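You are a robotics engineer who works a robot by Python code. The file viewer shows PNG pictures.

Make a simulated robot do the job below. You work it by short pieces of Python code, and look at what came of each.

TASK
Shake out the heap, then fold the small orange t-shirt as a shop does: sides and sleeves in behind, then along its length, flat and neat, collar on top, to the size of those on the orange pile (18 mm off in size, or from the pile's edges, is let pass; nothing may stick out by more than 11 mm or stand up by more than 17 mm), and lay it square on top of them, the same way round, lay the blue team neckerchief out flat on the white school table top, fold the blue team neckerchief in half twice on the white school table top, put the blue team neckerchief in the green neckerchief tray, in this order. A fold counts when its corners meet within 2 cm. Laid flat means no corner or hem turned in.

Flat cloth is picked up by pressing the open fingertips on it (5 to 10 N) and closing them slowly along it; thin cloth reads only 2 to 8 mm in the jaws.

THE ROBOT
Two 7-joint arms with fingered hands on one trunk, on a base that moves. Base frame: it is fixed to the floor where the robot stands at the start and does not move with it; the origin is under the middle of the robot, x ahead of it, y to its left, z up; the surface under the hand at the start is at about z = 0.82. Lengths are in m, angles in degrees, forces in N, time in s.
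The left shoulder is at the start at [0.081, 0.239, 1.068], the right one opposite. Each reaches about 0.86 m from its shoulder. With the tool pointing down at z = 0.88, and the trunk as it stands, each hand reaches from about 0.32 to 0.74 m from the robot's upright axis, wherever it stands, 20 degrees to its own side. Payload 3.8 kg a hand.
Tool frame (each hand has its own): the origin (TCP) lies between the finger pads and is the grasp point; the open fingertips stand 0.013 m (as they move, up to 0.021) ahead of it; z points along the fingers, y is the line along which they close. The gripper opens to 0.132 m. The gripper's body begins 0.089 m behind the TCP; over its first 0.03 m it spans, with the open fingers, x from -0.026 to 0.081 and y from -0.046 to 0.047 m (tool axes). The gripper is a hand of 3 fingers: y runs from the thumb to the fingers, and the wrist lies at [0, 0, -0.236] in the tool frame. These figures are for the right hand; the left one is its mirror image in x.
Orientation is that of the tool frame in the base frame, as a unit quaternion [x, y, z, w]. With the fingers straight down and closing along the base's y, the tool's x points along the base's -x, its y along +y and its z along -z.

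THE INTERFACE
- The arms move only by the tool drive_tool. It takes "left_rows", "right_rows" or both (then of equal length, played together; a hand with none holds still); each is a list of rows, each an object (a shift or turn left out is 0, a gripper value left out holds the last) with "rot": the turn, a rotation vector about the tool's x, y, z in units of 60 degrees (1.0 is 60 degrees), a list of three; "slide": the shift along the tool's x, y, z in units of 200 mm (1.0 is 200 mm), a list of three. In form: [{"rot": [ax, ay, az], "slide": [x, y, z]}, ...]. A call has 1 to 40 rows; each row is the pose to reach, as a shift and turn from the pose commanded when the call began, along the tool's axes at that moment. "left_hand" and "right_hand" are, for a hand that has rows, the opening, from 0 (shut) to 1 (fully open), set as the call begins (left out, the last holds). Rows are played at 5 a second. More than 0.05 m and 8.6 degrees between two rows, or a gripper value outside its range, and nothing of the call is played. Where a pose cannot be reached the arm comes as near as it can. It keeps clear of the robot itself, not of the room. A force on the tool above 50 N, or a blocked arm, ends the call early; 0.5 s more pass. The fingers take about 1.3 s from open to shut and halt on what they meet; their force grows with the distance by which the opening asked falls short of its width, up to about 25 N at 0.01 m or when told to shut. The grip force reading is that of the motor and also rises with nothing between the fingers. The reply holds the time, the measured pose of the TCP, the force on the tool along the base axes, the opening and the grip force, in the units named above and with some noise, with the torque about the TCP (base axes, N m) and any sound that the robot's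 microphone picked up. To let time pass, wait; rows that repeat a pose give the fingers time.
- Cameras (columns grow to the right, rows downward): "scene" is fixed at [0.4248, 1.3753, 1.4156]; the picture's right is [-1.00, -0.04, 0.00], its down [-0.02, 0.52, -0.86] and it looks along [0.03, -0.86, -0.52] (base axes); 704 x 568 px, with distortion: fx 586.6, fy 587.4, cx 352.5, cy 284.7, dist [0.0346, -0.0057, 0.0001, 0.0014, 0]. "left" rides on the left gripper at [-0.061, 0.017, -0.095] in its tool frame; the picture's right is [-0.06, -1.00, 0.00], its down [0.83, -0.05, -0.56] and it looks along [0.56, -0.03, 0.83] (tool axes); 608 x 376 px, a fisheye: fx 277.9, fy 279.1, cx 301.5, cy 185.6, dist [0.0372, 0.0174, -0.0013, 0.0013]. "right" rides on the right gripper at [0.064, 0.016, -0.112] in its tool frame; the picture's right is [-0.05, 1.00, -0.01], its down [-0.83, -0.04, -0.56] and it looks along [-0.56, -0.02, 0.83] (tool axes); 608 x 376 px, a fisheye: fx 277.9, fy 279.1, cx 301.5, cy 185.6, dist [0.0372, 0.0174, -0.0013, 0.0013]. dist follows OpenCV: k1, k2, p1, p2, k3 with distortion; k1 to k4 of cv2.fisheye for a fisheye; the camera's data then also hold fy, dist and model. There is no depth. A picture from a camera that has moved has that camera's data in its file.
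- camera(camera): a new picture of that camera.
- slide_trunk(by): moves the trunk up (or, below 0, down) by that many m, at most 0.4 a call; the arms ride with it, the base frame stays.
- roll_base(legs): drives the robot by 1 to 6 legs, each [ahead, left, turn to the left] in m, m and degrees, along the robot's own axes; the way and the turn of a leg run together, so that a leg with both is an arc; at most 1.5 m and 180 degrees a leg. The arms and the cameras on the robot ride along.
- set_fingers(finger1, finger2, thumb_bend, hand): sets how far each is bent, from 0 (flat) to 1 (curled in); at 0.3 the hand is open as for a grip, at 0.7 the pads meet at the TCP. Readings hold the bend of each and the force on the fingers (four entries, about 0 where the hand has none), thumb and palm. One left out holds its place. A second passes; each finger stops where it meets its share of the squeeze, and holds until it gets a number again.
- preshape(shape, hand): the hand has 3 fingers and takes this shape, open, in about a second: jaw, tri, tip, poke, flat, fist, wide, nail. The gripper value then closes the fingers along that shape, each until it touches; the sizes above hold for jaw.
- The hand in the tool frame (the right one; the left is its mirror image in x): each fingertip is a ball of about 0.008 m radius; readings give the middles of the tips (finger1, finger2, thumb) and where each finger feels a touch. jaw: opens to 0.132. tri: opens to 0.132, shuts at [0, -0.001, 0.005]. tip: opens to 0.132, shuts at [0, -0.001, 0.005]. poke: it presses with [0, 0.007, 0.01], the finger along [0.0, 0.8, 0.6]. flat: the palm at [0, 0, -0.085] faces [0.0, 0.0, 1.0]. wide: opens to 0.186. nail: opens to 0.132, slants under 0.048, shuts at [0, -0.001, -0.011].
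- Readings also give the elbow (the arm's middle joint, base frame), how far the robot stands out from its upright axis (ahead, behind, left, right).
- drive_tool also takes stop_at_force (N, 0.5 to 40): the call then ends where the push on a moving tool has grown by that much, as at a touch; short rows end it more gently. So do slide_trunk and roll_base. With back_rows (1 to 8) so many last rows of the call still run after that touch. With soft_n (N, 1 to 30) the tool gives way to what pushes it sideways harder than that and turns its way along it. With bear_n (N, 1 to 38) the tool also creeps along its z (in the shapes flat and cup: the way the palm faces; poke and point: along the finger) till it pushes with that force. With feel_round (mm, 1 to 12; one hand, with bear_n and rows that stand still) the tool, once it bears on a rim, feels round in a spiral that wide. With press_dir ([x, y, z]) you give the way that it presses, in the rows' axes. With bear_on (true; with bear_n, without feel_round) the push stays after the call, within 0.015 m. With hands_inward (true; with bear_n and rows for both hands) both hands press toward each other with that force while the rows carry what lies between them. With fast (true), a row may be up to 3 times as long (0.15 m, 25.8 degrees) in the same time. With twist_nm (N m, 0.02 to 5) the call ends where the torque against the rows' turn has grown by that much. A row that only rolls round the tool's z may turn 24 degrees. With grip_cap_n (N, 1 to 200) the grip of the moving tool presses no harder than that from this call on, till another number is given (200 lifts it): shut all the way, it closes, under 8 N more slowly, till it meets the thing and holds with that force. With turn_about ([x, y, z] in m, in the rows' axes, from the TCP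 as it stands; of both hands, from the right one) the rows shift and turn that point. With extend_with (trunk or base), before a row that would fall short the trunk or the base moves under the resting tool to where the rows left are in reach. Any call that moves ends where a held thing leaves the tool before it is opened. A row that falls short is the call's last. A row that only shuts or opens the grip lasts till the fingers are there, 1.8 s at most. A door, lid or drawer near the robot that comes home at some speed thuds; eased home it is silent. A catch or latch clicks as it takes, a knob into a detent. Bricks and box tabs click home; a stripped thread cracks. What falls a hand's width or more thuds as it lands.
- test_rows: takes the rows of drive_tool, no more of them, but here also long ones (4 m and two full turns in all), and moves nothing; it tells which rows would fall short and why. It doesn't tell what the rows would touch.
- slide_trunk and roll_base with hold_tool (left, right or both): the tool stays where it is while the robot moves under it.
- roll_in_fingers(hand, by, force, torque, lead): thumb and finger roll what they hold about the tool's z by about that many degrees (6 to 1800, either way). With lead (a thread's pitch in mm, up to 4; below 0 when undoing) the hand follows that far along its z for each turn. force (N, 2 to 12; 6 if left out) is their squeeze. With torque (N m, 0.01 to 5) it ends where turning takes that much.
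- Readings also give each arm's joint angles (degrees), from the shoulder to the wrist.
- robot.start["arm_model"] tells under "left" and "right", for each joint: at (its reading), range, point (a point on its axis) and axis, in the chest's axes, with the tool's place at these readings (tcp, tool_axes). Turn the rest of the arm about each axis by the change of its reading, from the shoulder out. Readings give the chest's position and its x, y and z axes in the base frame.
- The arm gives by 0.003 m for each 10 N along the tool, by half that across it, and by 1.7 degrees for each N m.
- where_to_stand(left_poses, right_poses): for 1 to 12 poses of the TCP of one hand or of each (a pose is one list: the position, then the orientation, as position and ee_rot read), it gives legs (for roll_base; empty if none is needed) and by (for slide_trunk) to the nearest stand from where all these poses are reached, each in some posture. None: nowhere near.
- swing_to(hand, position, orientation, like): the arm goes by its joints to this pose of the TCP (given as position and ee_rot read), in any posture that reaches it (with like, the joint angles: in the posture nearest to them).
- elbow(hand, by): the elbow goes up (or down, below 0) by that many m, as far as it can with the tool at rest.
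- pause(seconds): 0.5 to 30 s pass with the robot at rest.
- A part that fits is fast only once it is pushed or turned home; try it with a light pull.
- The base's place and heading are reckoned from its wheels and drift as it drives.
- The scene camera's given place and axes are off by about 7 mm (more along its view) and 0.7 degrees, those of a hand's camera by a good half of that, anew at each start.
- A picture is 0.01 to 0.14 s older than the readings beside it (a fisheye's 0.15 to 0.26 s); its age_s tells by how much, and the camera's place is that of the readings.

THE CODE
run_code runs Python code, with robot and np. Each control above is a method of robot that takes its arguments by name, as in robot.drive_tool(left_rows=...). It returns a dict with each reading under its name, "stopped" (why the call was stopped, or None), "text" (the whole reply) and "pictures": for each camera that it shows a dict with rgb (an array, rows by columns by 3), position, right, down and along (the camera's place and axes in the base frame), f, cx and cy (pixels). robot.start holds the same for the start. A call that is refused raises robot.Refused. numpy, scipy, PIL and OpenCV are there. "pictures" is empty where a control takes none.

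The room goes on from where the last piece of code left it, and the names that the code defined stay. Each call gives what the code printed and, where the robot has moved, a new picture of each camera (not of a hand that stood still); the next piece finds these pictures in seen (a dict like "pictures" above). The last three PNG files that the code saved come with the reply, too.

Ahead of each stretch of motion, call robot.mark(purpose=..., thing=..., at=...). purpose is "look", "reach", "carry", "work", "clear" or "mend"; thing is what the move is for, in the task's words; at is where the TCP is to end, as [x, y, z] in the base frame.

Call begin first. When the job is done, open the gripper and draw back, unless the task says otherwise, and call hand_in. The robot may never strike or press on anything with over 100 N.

Request:
begin()

```text
The code runs in /workdir/runs/start0.
t: 0.0
left_position: [0.3122, 0.3735, 1.0638]
left_ee_rot: [0.002, 1.0, -0.002, -0.001]
left_ft_force: [0.0, 0.0, 0.0]
left_moment: [0.0, 0.0, 0.0]
left_gripper_width: 0.1319
left_finger_force: 0.1
left_shape: jaw
left_bend: [0.3, 0.3, 0.3]
left_finger forces: [0.0, 0.0, 0.0, 0.0, 0.0, 0.0]
left_fingertips: [[-0.0122, 0.0741, 0.005], [0.0114, 0.0736, 0.0057], [-0.0003, -0.0746, 0.0035]]
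left_joint angles: [68.6, 137.1, -21.8, 121.7, -44.2, 91.6, -63.8]
left_elbow: [0.037, 0.4869, 1.271]
right_position: [0.4365, 0.0327, 1.0375]
right_ee_rot: [0.0, 1.0, -0.003, 0.0]
right_ft_force: [0.0, 0.0, 0.0]
right_moment: [0.0, 0.0, 0.0]
right_gripper_width: 0.1319
right_finger_force: 0.1
right_shape: jaw
right_bend: [0.3, 0.3, 0.3]
right_finger forces: [0.0, 0.1, 0.1, 0.1, 0.1, 0.0]
right_fingertips: [[0.0114, 0.074, 0.0053], [-0.0117, 0.0742, 0.0045], [-0.0002, -0.075, 0.0041]]
right_joint angles: [122.5, 31.4, -50.6, 90.5, 99.2, -115.7, -0.2]
right_elbow: [0.4061, -0.233, 1.142]
trunk travel left (down, up): [-0.375, 0.107]
robot x, y, heading: [0.001, -0.0021, -0.3]
stands out: [0.49, 0.28, 0.57, 0.31]
chest position: [0.041, -0.0, 1.0741]
chest axes: [[0.8929, 0.0, -0.4503], [0.0, 1.0, 0.0], [0.4503, 0.0, 0.8929]]
at 0 s; pictures: scene, right, left
```

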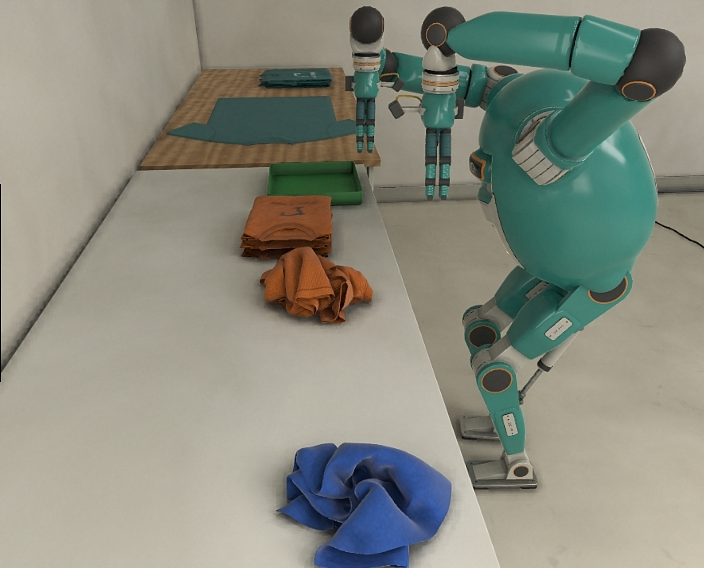

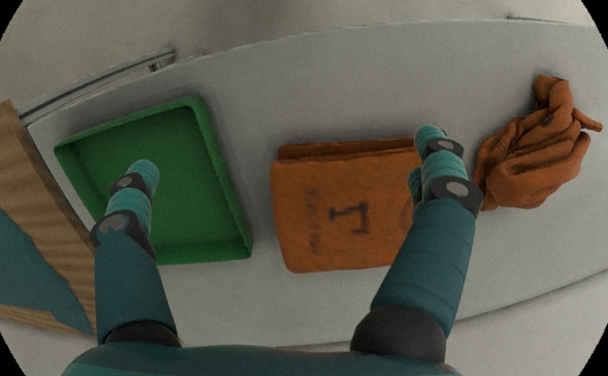

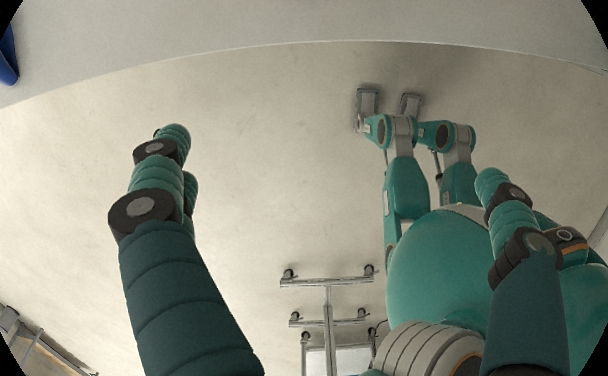

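```python
import numpy as np, cv2, json
from PIL import Image
s=robot.start
print(s.keys())
for k,p in s['pictures'].items():
    print(k,{a:(b if a!='rgb' else b.shape) for a,b in p.items()})
print(s['arm_model'])
print(s['text'])
im=s['pictures']['scene']['rgb']
Image.fromarray(im).resize((1408,1136),Image.LANCZOS).save('a.png')
im=s['pictures']['right']['rgb']
Image.fromarray(im).resize((1520,940),Image.LANCZOS).save('b.png')
```

```text
dict_keys(['stopped', 'text', 't', 'left_position', 'left_ee_rot', 'left_ft_force', 'left_moment', 'left_gripper_width', 'left_finger_force', 'left_shape', 'left_bend', 'left_finger forces', 'left_fingertips', 'left_joint angles', 'left_elbow', 'right_position', 'right_ee_rot', 'right_ft_force', 'right_moment', 'right_gripper_width', 'right_finger_force', 'right_shape', 'right_bend', 'right_finger forces', 'right_fingertips', 'right_joint angles', 'right_elbow', 'trunk travel left (down, up)', 'robot x, y, heading', 'stands out', 'chest position', 'chest axes', 'pictures', 'arm_model'])
scene {'position': array([0.4248, 1.3753, 1.4156]), 'right': array([-0.9993, -0.0383,  0.    ]), 'down': array([-0.0198,  0.5161, -0.8563]), 'along': array([ 0.0328, -0.8557, -0.5165]), 'f': 586.6, 'cx': 352.5, 'cy': 284.7, 'fy': 587.4, 'dist': array([ 0.0346, -0.0057,  0.0001,  0.0014,  0.    ]), 'model': 'radial', 'age_s': 0.03, 'rgb': (568, 704, 3)}
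right {'position': array([0.3714, 0.0495, 1.1496]), 'right': array([0.05  , 0.9987, 0.0011]), 'down': array([ 0.8308, -0.0421,  0.5551]), 'along': array([ 0.5545, -0.0268, -0.8317]), 'f': 277.9, 'cx': 301.5, 'cy': 185.6, 'fy': 279.1, 'dist': array([ 0.0372,  0.0174, -0.0013,  0.0013]), 'model': 'fisheye', 'age_s': 0.165, 'rgb': (376, 608, 3)}
left {'position': array([0.3734, 0.3911, 1.1582]), 'right': array([ 5.200e-02, -9.987e-01,  8.000e-04]), 'down': array([-0.8277, -0.0426,  0.5595]), 'along': array([-0.5588, -0.0297, -0.8288]), 'f': 277.9, 'cx': 301.5, 'cy': 185.6, 'fy': 279.1, 'dist': array([ 0.0372,  0.0174, -0.0013,  0.0013]), 'model': 'fisheye', 'age_s': 0.228, 'rgb': (376, 608, 3)}
{'left': {'at': [68.6, 137.08, -21.79, 121.68, -44.22, 91.63, -63.83], 'range': [[-66.0, 170.0], [-23.0, 147.0], [-147.0, 147.0], [2.0, 144.0], [-164.0, 164.0], [-115.0, 115.0], [-172.0, 172.0]], 'point': [[0.02, 0.1739, 0.0], [0.039, 0.2391, 0.0124], [-0.0059, 0.314, 0.054], [-0.0917, 0.4875, 0.1737], [-0.0186, 0.464, 0.2373], [0.1407, 0.3741, 0.3239], [0.1654, 0.3739, 0.2748]], 'axis': [[0.0, -0.9553, -0.2955], [0.3648, -0.2752, 0.8895], [0.4641, -0.7745, -0.4299], [0.6141, 0.6311, -0.4739], [-0.7869, 0.4442, -0.4282], [0.3985, 0.8958, 0.197], [-0.4486, 0.003, 0.8937]], 'slides': [False, False, False, False, False, False, False], 'tcp': [0.2467, 0.3734, 0.1127], 'tool_axes': [[-0.8937, 0.0039, -0.4486], [0.0049, 1.0, -0.0009], [0.4486, -0.003, -0.8937]]}, 'right': {'at': [122.52, 31.37, -50.57, 90.49, 99.21, -115.68, -0.2], 'range': [[-66.0, 170.0], [-23.0, 147.0], [-147.0, 147.0], [2.0, 144.0], [-164.0, 164.0], [-115.0, 115.0], [-172.0, 172.0]], 'point': [[0.02, -0.1739, 0.0], [0.0372, -0.2336, 0.03], [0.1163, -0.2414, 0.0851], [0.2954, -0.2327, 0.2253], [0.3015, -0.1487, 0.2787],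 [0.2633, 0.0343, 0.3561], [0.2881, 0.0339, 0.307]], 'axis': [[0.0, -0.9553, 0.2955], [0.5376, -0.2492, -0.8056], [0.8175, -0.08, 0.5703], [-0.5464, -0.4206, 0.7243], [-0.1889, 0.9044, 0.3827], [0.8929, -0.004, 0.4503], [0.4503, -0.0074, -0.8929]], 'slides': [False, False, False, False, False, False, False], 'tcp': [0.3697, 0.0326, 0.1451], 'tool_axes': [[-0.8929, 0.0005, -0.4503], [0.0038, 1.0, -0.0063], [0.4503, -0.0074, -0.8929]]}}
t: 0.0
left_position: [0.3122, 0.3735, 1.0638]
left_ee_rot: [0.002, 1.0, -0.002, -0.001]
left_ft_force: [0.0, 0.0, 0.0]
left_moment: [0.0, 0.0, 0.0]
left_gripper_width: 0.1319
left_finger_force: 0.1
left_shape: jaw
left_bend: [0.3, 0.3, 0.3]
left_finger forces: [0.0, 0.0, 0.0, 0.0, 0.0, 0.0]
left_fingertips: [[-0.0122, 0.0741, 0.005], [0.0114, 0.0736, 0.0057], [-0.0003, -0.0746, 0.0035]]
left_joint angles: [68.6, 137.1, -21.8, 121.7, -44.2, 91.6, -63.8]
left_elbow: [0.037, 0.4869, 1.271]
right_position: [0.4365, 0.0327, 1.0375]
right_ee_rot: [0.0, 1.0, -0.003, 0.0]
right_ft_force: [0.0, 0.0, 0.0]
right_moment: [0.0, 0.0, 0.0]
right_gripper_width: 0.1319
right_finger_force: 0.1
right_shape: jaw
right_bend: [0.3, 0.3, 0.3]
right_finger forces: [0.0, 0.1, 0.1, 0.1, 0.1, 0.0]
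right_fingertips: [[0.0114, 0.074, 0.0053], [-0.0117, 0.0742, 0.0045], [-0.0002, -0.075, 0.0041]]
right_joint angles: [122.5, 31.4, -50.6, 90.5, 99.2, -115.7, -0.2]
right_elbow: [0.4061, -0.233, 1.142]
trunk travel left (down, up): [-0.375, 0.107]
robot x, y, heading: [0.001, -0.0021, -0.3]
stands out: [0.49, 0.28, 0.57, 0.31]
chest position: [0.041, -0.0, 1.0741]
chest axes: [[0.8929, 0.0, -0.4503], [0.0, 1.0, 0.0], [0.4503, 0.0, 0.8929]]
at 0 s; pictures: a.png, b.png
```

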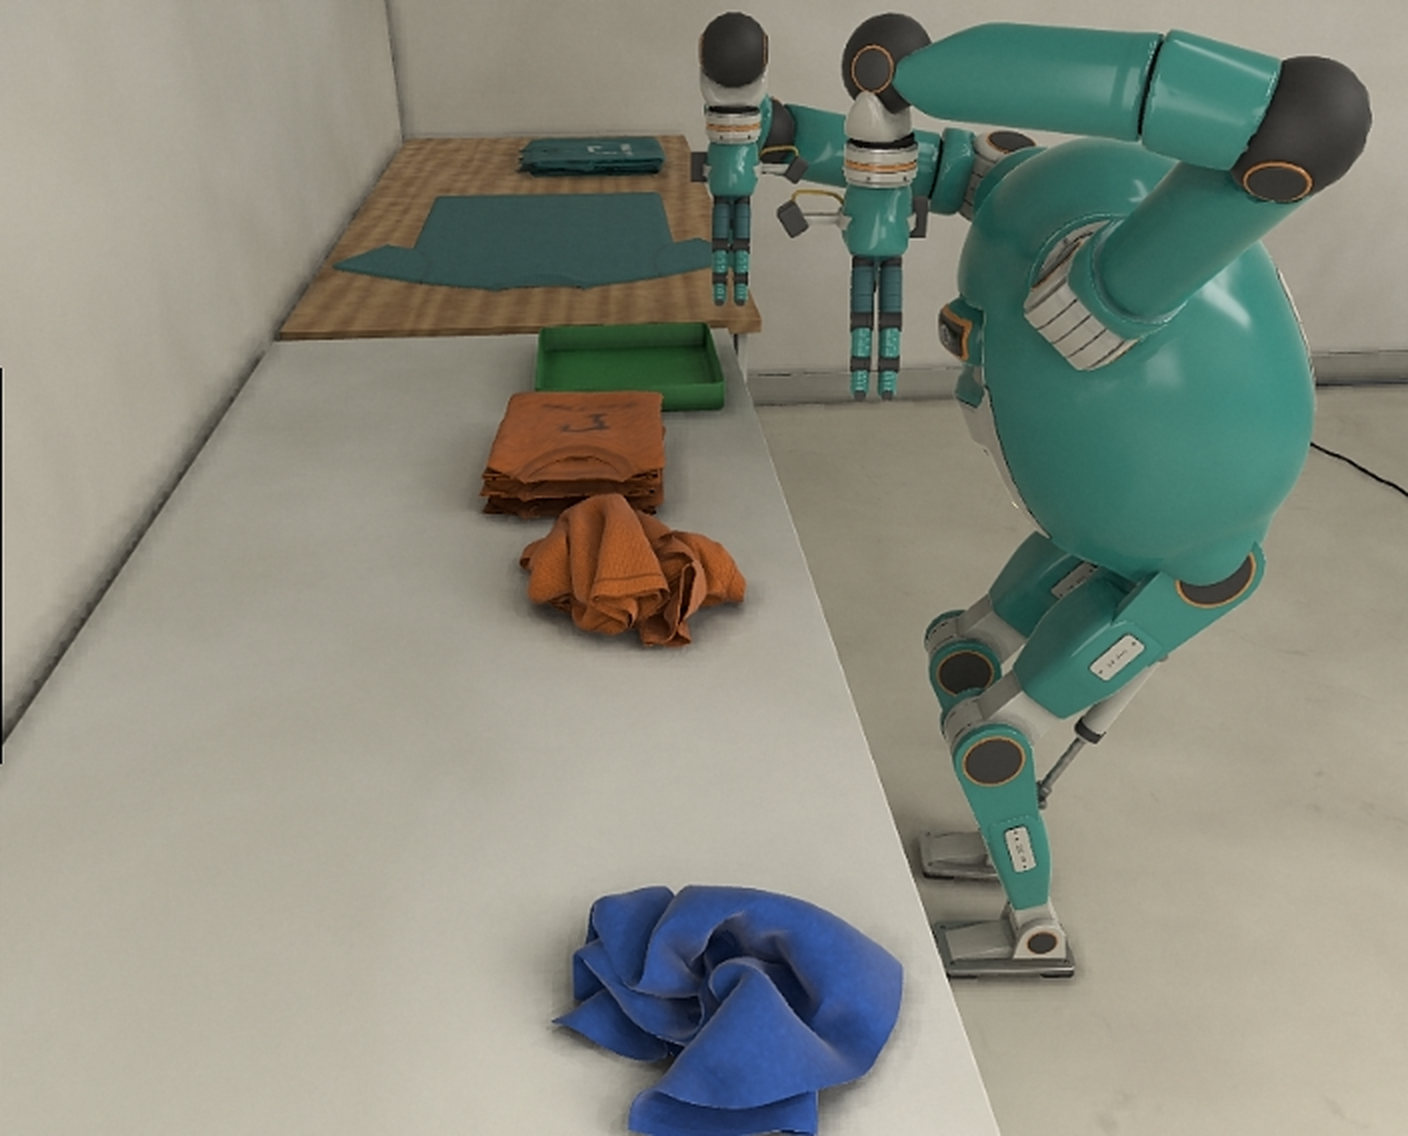

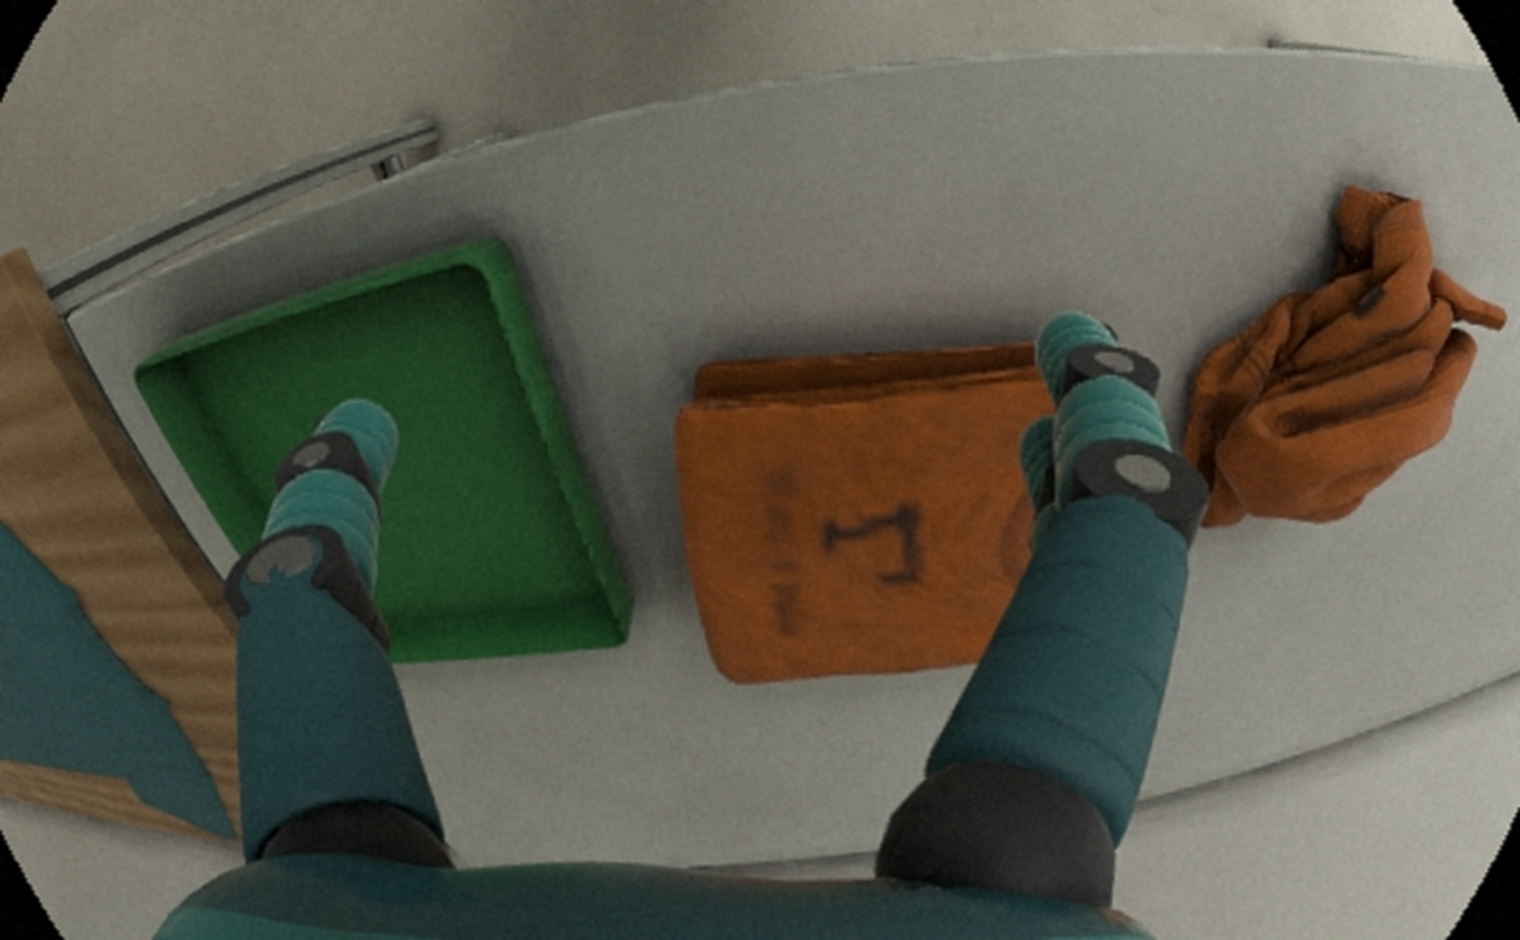

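```python
from scipy.spatial.transform import Rotation as R
def Kof(p): return np.array([[p['f'],0,p['cx']],[0,p.get('fy',p['f']),p['cy']],[0,0,1.]])
def Rof(p): return np.array([p['right'],p['down'],p['along']],float)
def proj(p,X):
    X=np.atleast_2d(np.array(X,float)); c=(X-p['position'])@Rof(p).T
    d=np.array(p['dist'],float)
    if p['model']=='fisheye':
        r=np.hypot(c[:,0],c[:,1]); th=np.arctan2(r,c[:,2])
        td=th*(1+d[0]*th**2+d[1]*th**4+d[2]*th**6+d[3]*th**8)
        k=td/np.maximum(r,1e-9); x=c[:,0]*k;y=c[:,1]*k
        bad=th>1.5
    else:
        z=np.maximum(c[:,2],1e-6);a=c[:,0]/z;b=c[:,1]/z;r2=a*a+b*b
        k=1+d[0]*r2+d[1]*r2**2+d[4]*r2**3
        x=a*k+2*d[2]*a*b+d[3]*(r2+2*a*a);y=b*k+d[2]*(r2+2*b*b)+2*d[3]*a*b
        bad=(c[:,2]<0.01)|(r2>2)
    uv=np.stack([x*p['f']+p['cx'],y*p['fy']+p['cy']],1); uv[bad]=-1000
    return uv
def ray(p,uv):
    uv=np.array(uv,float).reshape(-1,1,2); d=np.array(p['dist'],float)
    if p['model']=='fisheye':
        x=(uv[:,0,0]-p['cx'])/p['f'];y=(uv[:,0,1]-p['cy'])/p['fy'];td=np.hypot(x,y);th=td.copy()
        for _ in range(20): th=td/(1+d[0]*th**2+d[1]*th**4+d[2]*th**6+d[3]*th**8)
        k=np.sin(th)/np.maximum(td,1e-9); c=np.stack([x*k,y*k,np.cos(th)],1)
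    else:
        n=cv2.undistortPoints(uv,Kof(p),d).reshape(-1,2); c=np.c_[n,np.ones(len(n))]
    w=c@Rof(p); return w/np.linalg.norm(w,axis=1,keepdims=True)
def onz(p,uv,z):
    r=ray(p,uv); t=(z-p['position'][2])/r[:,2]; return p['position']+r*t[:,None]
def tri(*obs):
    A=np.zeros((3,3));b=np.zeros(3);L=[]
    for p,uv in obs:
        r=ray(p,uv)[0];M=np.eye(3)-np.outer(r,r);A+=M;b+=M@p['position'];L.append((M,p['position']))
    X=np.linalg.solve(A,b); return X,[round(float(np.linalg.norm(M@(X-o))),4) for M,o in L]
def ortho(p,z,xr,yr,res=0.001,grid=0.05,name=None):
    # picture: up = +x, left = +y
    xs=np.arange(xr[1],xr[0],-res);ys=np.arange(yr[1],yr[0],-res)
    X,Y=np.meshgrid(xs,ys,indexing='ij')
    uv=proj(p,np.c_[X.ravel(),Y.ravel(),np.full(X.size,z)]).astype(np.float32)
    im=cv2.remap(p['rgb'],uv[:,0].reshape(X.shape),uv[:,1].reshape(X.shape),cv2.INTER_CUBIC)
    im=np.ascontiguousarray(im)
    if grid:
        ov=im.copy()
        for x in np.arange(np.ceil(xr[0]/grid)*grid,xr[1],grid):
            r=int(round((xr[1]-x)/res));cv2.line(ov,(0,r),(im.shape[1],r),(255,255,255),1)
        for y in np.arange(np.ceil(yr[0]/grid)*grid,yr[1],grid):
            c=int(round((yr[1]-y)/res));cv2.line(ov,(c,0),(c,im.shape[0]),(255,255,255),1)
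        im=cv2.addWeighted(im,0.75,ov,0.25,0)
        for x in np.arange(np.ceil(xr[0]/grid)*grid,xr[1],grid):
            r=int(round((xr[1]-x)/res));cv2.putText(im,'%.2f'%x,(2,r+4),0,0.4,(255,255,0),1,cv2.LINE_AA)
        for y in np.arange(np.ceil(yr[0]/grid)*grid,yr[1],grid):
            c=int(round((yr[1]-y)/res));cv2.putText(im,'%.2f'%y,(c-14,12),0,0.4,(255,255,0),1,cv2.LINE_AA)
    if name: Image.fromarray(im).save(name)
    return im
def crop(p,u0,v0,u1,v1,k=4,name=None,gam=1.0,tick=20):
    im=p['rgb'][v0:v1,u0:u1]
    im=(255*(im/255.)**gam).astype(np.uint8)
    im=cv2.resize(im,None,fx=k,fy=k,interpolation=cv2.INTER_CUBIC)
    for u in range(-(-u0//tick)*tick,u1,tick):
        c=int((u-u0+.5)*k);cv2.line(im,(c,0),(c,6),(255,255,0),1);cv2.putText(im,str(u),(c-12,18),0,0.4,(255,255,0),1,cv2.LINE_AA)
    for v in range(-(-v0//tick)*tick,v1,tick):
        r=int((v-v0+.5)*k);cv2.line(im,(0,r),(6,r),(255,255,0),1);cv2.putText(im,str(v),(8,r+4),0,0.4,(255,255,0),1,cv2.LINE_AA)
    if name: Image.fromarray(im).save(name)
    return im
np.set_printoptions(precision=4,suppress=True)
S0=s['pictures']['scene'];R0=s['pictures']['right'];L0=s['pictures']['left']
crop(S0,220,140,400,340,6,'a.png',0.8,10)
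crop(R0,0,60,340,300,4,'b.png',0.7,10)
crop(R0,260,50,608,300,4,'c.png',0.7,10)
```

```text
at 0 s; pictures: a.png, b.png, c.png
```

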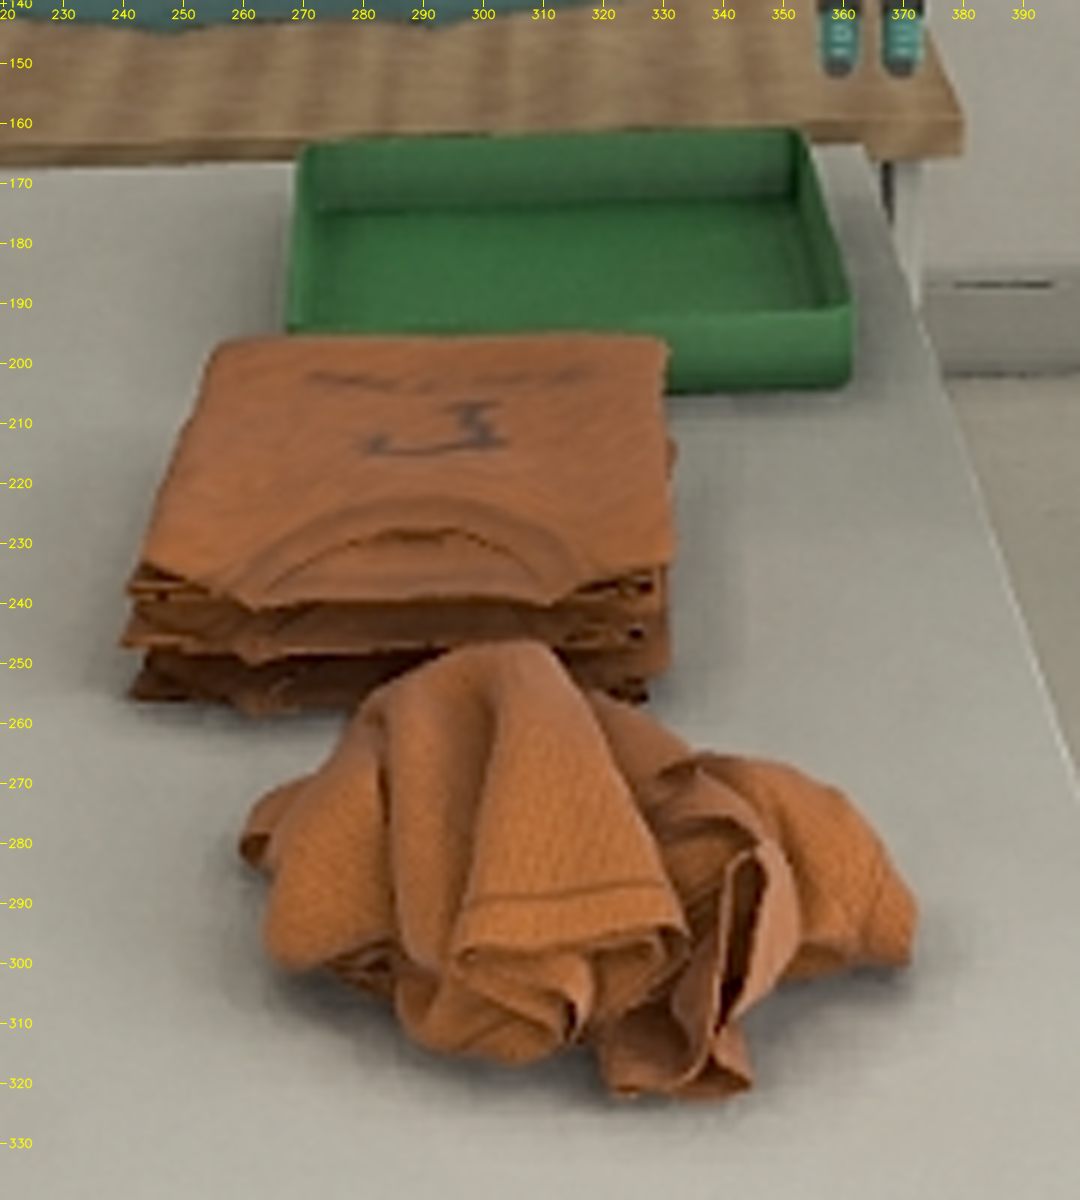

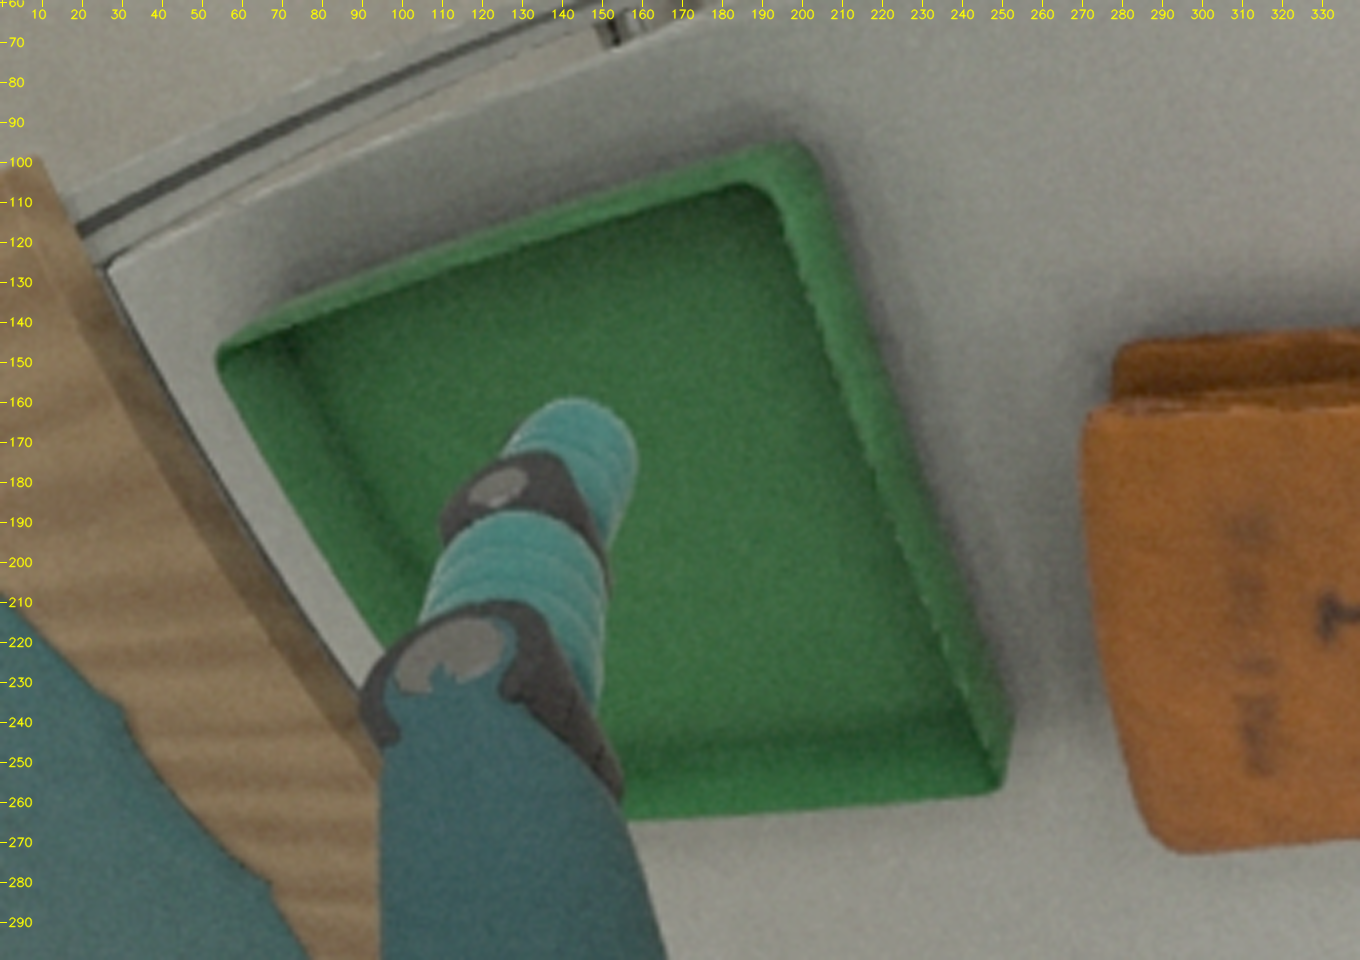

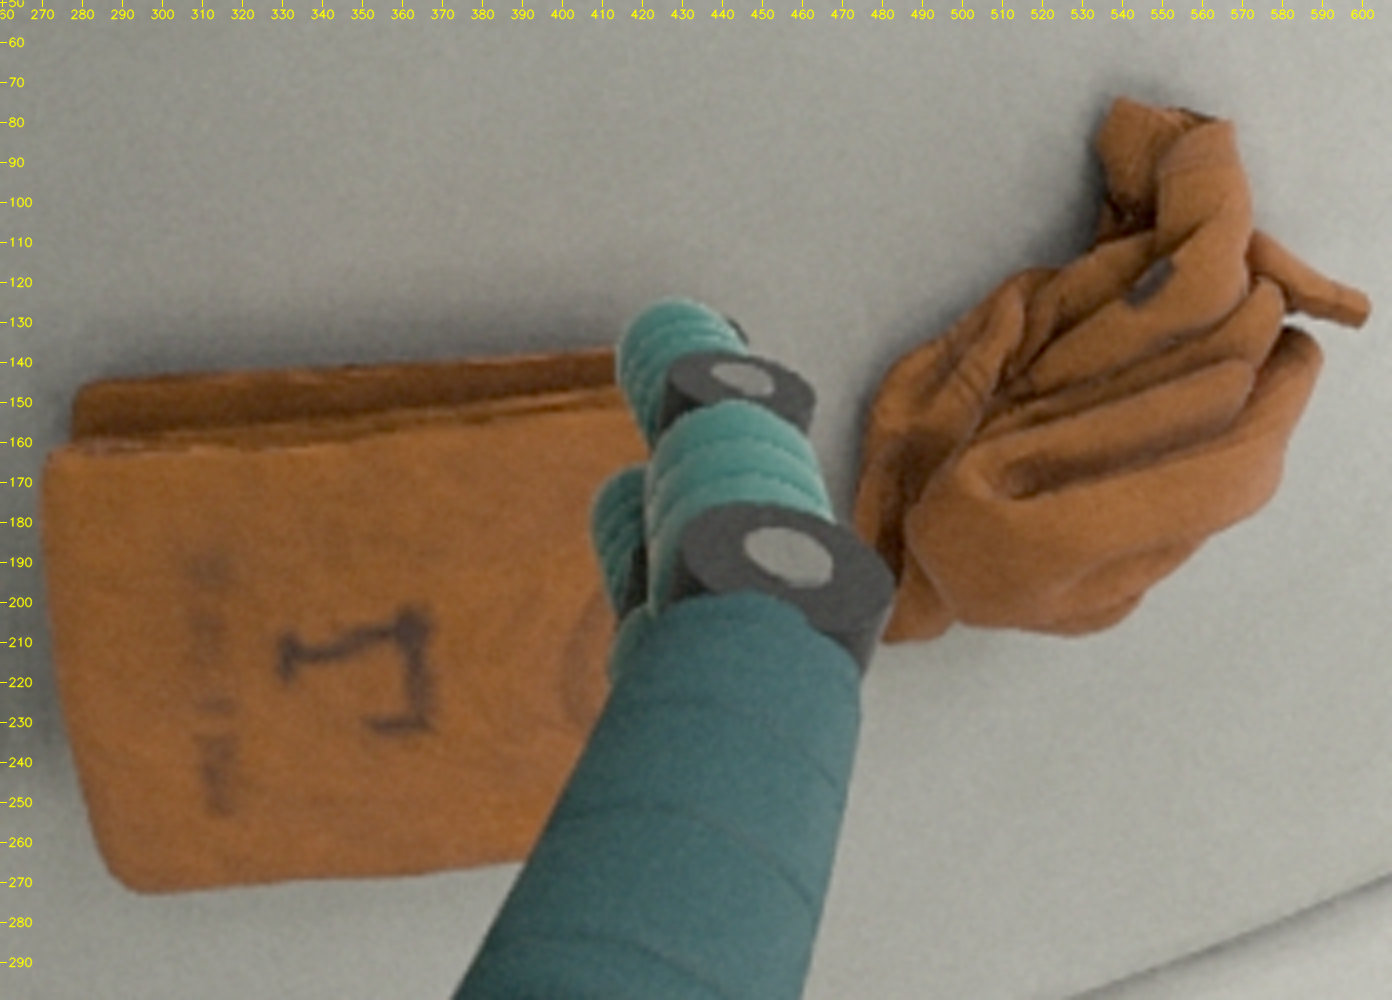

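```python
print('table corner',tri((S0,(363,163.5)),(R0,(26,126))))
print('tray rim near-right',tri((S0,(352.5,160.5)),(R0,(53.5,149))))
print('tray rim near-left',tri((S0,(361,191)),(R0,(192,104))))
print('tray bottom near-left',tri((S0,(361,203.5)),(R0,(201,95))))
print('tray rim far-left',tri((S0,(267.5,193.5)),(R0,(249,257))))
print('pile top near-right',tri((S0,(330.5,196.5)),(R0,(270.5,162))))
print('pile top far-right',tri((S0,(255,196.5)),(R0,(289,272))))
print('logo',tri((S0,(302,213)),(R0,(363,206))), tri((S0,(281,213)),(R0,(351,231))))
print('heap tip',tri((S0,(344.5,321)),(R0,(601,127))))
print('finger right', proj(S0,[[0.4365+.0117,0.0327+.074,1.0375-.005],[0.4365-.0114,0.0327+.074,1.0375-.005]]))
print('finger left', proj(S0,[[0.3122+.0122,0.3735+.074,1.0638-.005],[0.3122-.0114,0.3735+.074,1.0638-.005]]))
a=ortho(S0,0.82,(0.2,1.1),(-0.5,1.0),0.0012,0.1,'a.png')
a=ortho(R0,0.82,(0.2,1.1),(-0.5,1.0),0.0012,0.1,'b.png')
a=ortho(L0,0.82,(0.2,1.1),(-0.5,1.0),0.0012,0.1,'c.png')
```

```text
table corner (array([ 0.4635, -0.5267,  0.7442]), [0.0011, 0.0011])
tray rim near-right (array([ 0.4969, -0.3873,  0.8051]), [0.0053, 0.0053])
tray rim near-left (array([ 0.4592, -0.0928,  0.8214]), [0.0008, 0.0008])
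tray bottom near-left (array([ 0.4583, -0.0926,  0.7855]), [0.0001, 0.0001])
tray rim far-left (array([ 0.7078, -0.0528,  0.8348]), [0.0098, 0.0098])
pile top near-right (array([0.5345, 0.0031, 0.8453]), [0.0021, 0.0021])
pile top far-right (array([0.7265, 0.0131, 0.8532]), [0.0094, 0.0094])
logo (array([0.596 , 0.122 , 0.8559]), [0.0068, 0.0068]) (array([0.6468, 0.1095, 0.8497]), [0.0065, 0.0065])
heap tip (array([0.4766, 0.5456, 0.8435]), [0.0065, 0.0065])
finger right [[364.0922 134.7313]
 [374.6759 134.8404]]
finger left [[434.4604 181.2641]
 [448.7926 181.4322]]
at 0 s; pictures: a.png, b.png, c.png
```

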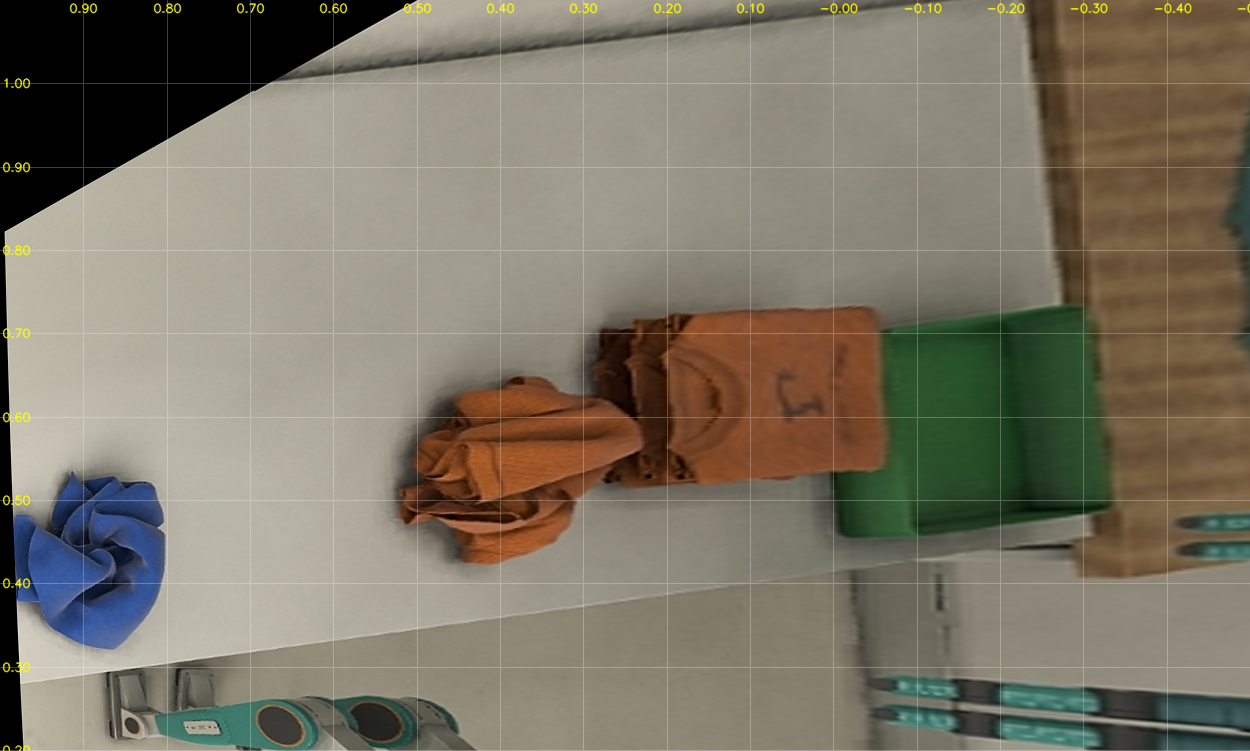

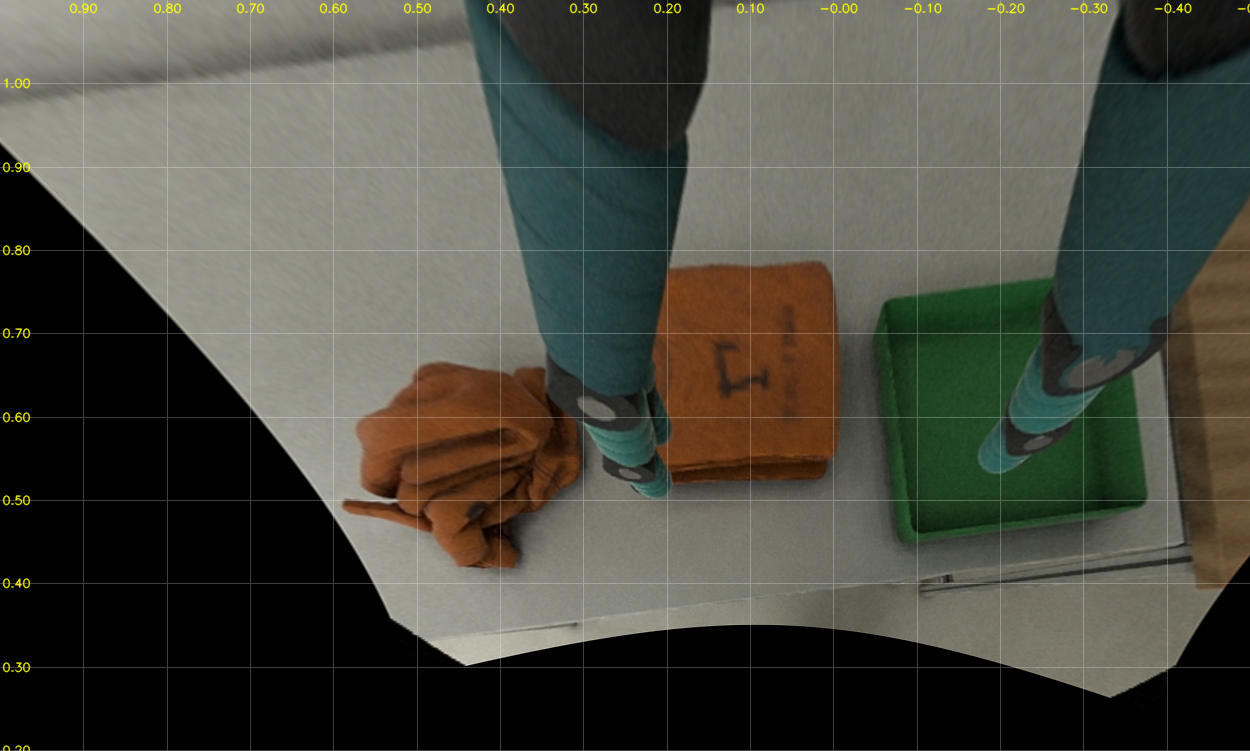

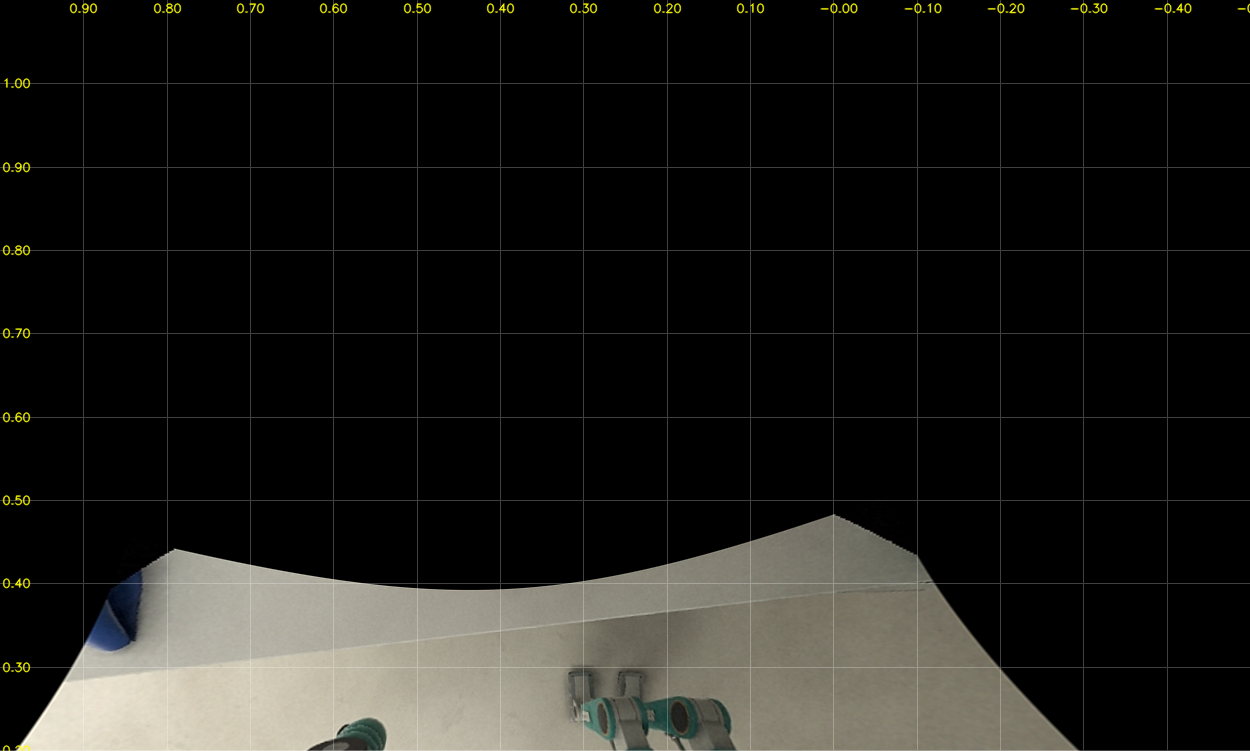

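```python
crop(S0,335,0,475,210,6,'a.png',0.8,10)
crop(S0,150,50,400,180,5,'b.png',0.8,10)
crop(S0,260,420,480,568,5,'c.png',0.7,10)
```

```text
at 0 s; pictures: a.png, b.png, c.png
```

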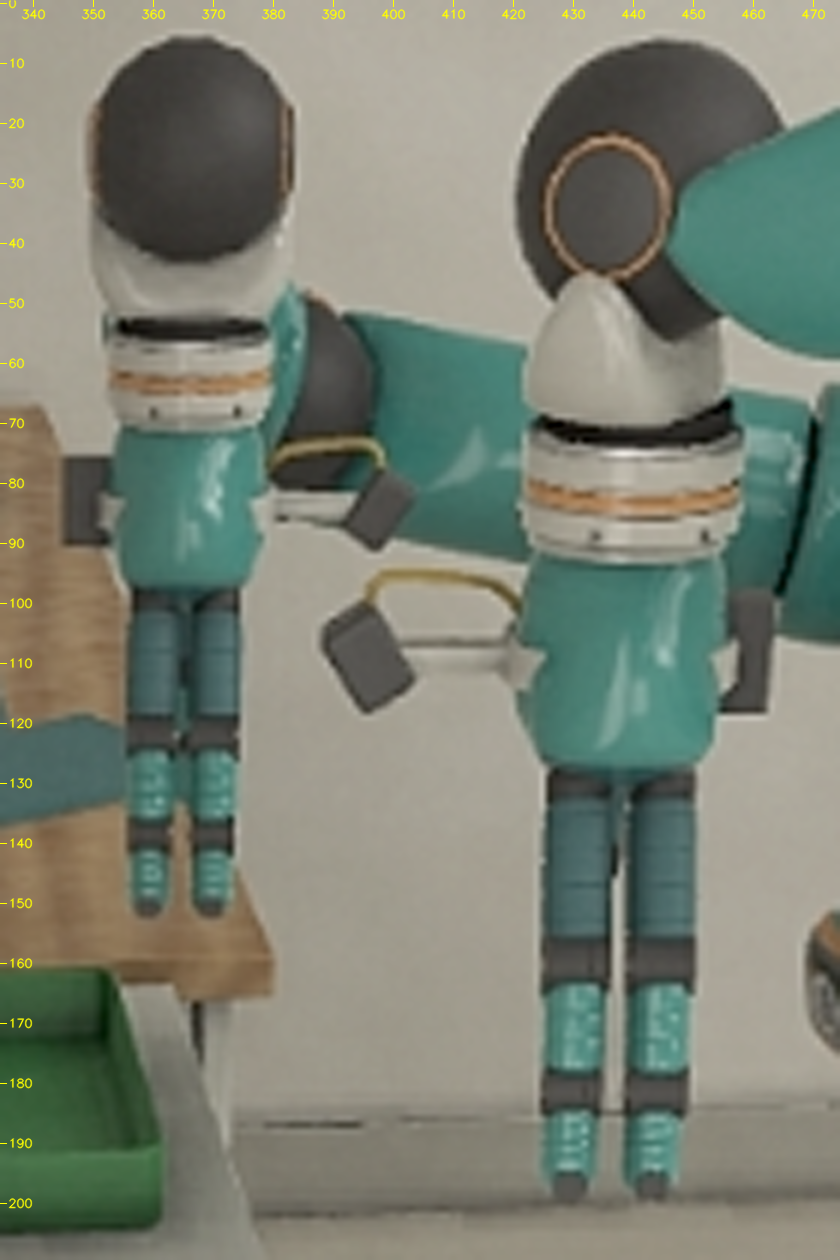

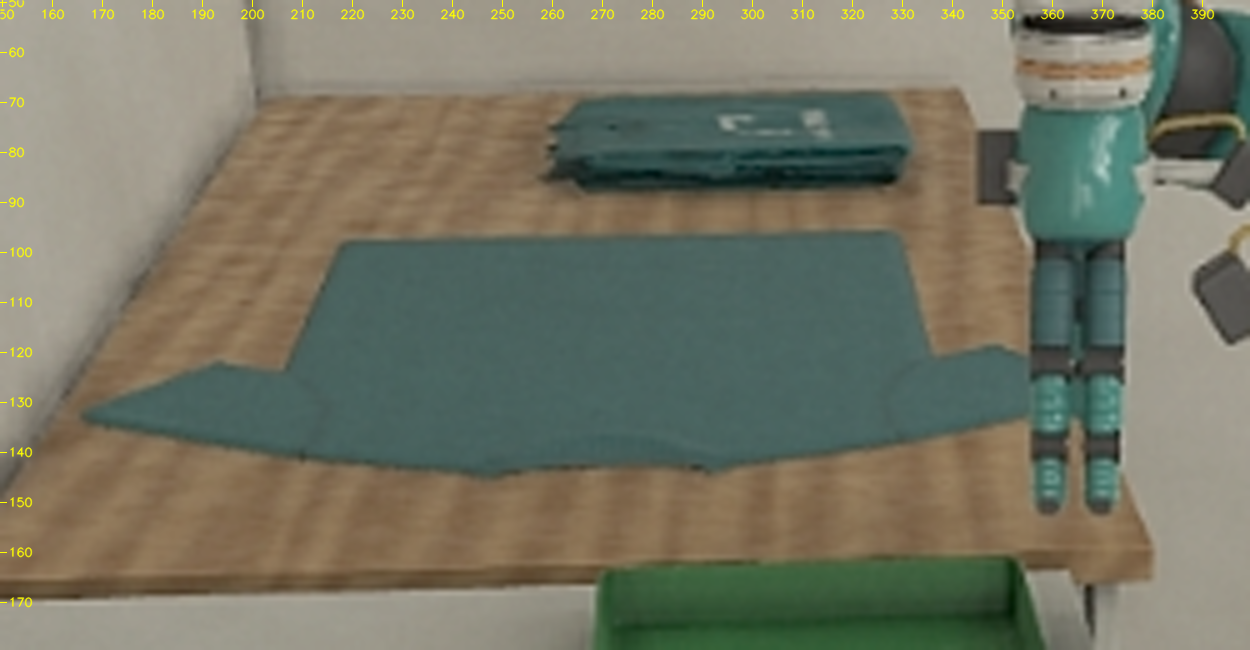

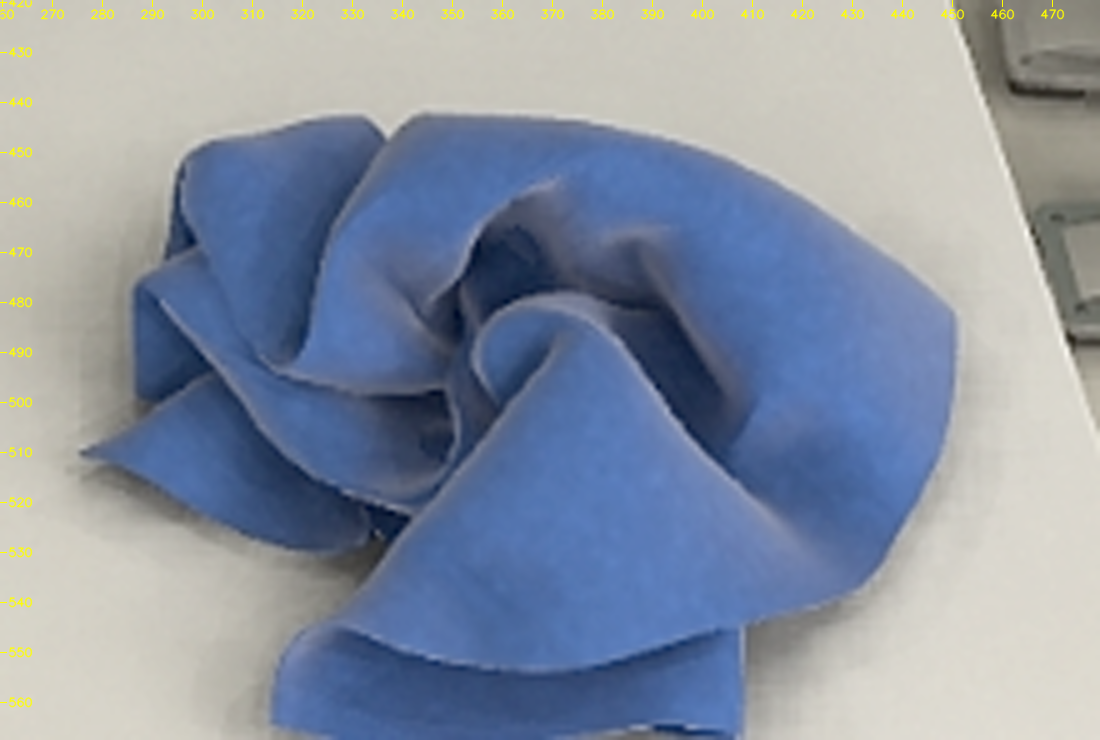

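```python
from scipy.optimize import least_squares
def corr(p,c):
    q=dict(p); Rm=Rof(p)
    Rn=R.from_rotvec(c[:3]).as_matrix()@Rm   # rotation in camera axes
    q['right'],q['down'],q['along']=Rn
    q['position']=np.array(p['position'])+np.array(c[3:6])@Rm
    return q
def tips(st,h):
    Rm=R.from_quat(st[h+'_ee_rot']).as_matrix(); return np.array(st[h+'_position'])+np.array(st[h+'_fingertips'])@Rm.T
tr=tips(s,'right');tl=tips(s,'left');print(tr,tl)
tipobs=[(tr[1],(359.0,148.8)),(tr[0],(369.7,148.8)),(tl[0],(429.3,195)),(tl[1],(443,195))]
pairs=[((363,163.5),(26,126)),((352.5,160.5),(53.5,149)),((361,191),(192,104)),((361,203.5),(201,95)),((267.5,193.5),(249,257)),((330.5,196.5),(270.5,162)),((255,196.5),(289,272)),((302,213),(363,206)),((281,213),(351,231))]
def res(x):
    S=corr(S0,x[:6]);Rr=corr(R0,x[6:12]);r=[]
    for X,uv in tipobs: r+=list((proj(S,X)[0]-uv)/2.0)
    for a,b in pairs:
        X,_=tri((S,a),(Rr,b)); r+=list((proj(S,X)[0]-a)/1.5)+list((proj(Rr,X)[0]-b)/2)
    r+=list(x[:3]/np.radians(0.8))+list(x[3:6]/[0.006,0.006,0.01])+list(x[6:9]/np.radians(0.5))+list(x[9:12]/0.005)
    return np.array(r)
o=least_squares(res,np.zeros(12));print(np.degrees(o.x[:3]),o.x[3:6],np.degrees(o.x[6:9]),o.x[9:]);print(o.fun.round(1))
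cS=o.x[:6];cR=o.x[6:12]
S=corr(S0,cS);Rr=corr(R0,cR)
for a,b in pairs: print(a,tri((S,a),(Rr,b)))
a=ortho(S,0.82,(0.2,1.2),(-1.6,1.05),0.0018,0.1,'a.png')
a=ortho(Rr,0.82,(0.2,1.2),(-1.6,1.05),0.0018,0.1,'b.png')
```

```text
[[ 0.4251  0.1067  1.0318]
 [ 0.4482  0.1069  1.0326]
 [ 0.4367 -0.0423  1.0339]] [[0.3247 0.4475 1.0585]
 [0.3011 0.4471 1.0578]
 [0.3122 0.2989 1.0606]]
[-1.1052 -0.3771 -0.141 ] [ 0.001  -0.0026 -0.0019] [-0.0332  0.0077  0.0171] [-0.     -0.0006 -0.0005]
[ 0.2 -0.3  0.1 -0.1 -0.1 -0.1  0.1  0.1  0.1  0.1  0.   0.2 -0.1 -0.1
  0.  -0.2 -0.1 -0.   0.  -0.2 -0.1 -0.  -0.  -0.2 -0.  -0.   0.  -0.
  0.4  0.2 -0.1  0.7  0.   0.1 -0.   0.1 -0.3 -0.2  0.1 -0.5  0.1  0.1
 -0.   0.1 -1.4 -0.5 -0.2  0.2 -0.4 -0.2 -0.1  0.   0.  -0.  -0.1 -0.1]
(363, 163.5) (array([ 0.4458, -0.4121,  0.8257]), [0.0006, 0.0006])
(352.5, 160.5) (array([ 0.4766, -0.3092,  0.8692]), [0.0006, 0.0006])
(361, 191) (array([ 0.447 , -0.0743,  0.8643]), [0.0005, 0.0005])
(361, 203.5) (array([ 0.4467, -0.0756,  0.829 ]), [0.0005, 0.0005])
(267.5, 193.5) (array([ 0.6875, -0.0469,  0.8648]), [0.0002, 0.0002])
(330.5, 196.5) (array([0.5194, 0.0075, 0.8793]), [0.0016, 0.0016])
(255, 196.5) (array([0.7076, 0.0138, 0.8797]), [0.0003, 0.0003])
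(302, 213) (array([0.5812, 0.1154, 0.882 ]), [0.0014, 0.0014])
(281, 213) (array([0.6308, 0.1041, 0.8753]), [0.0003, 0.0003])
at 0 s; pictures: a.png, b.png
```

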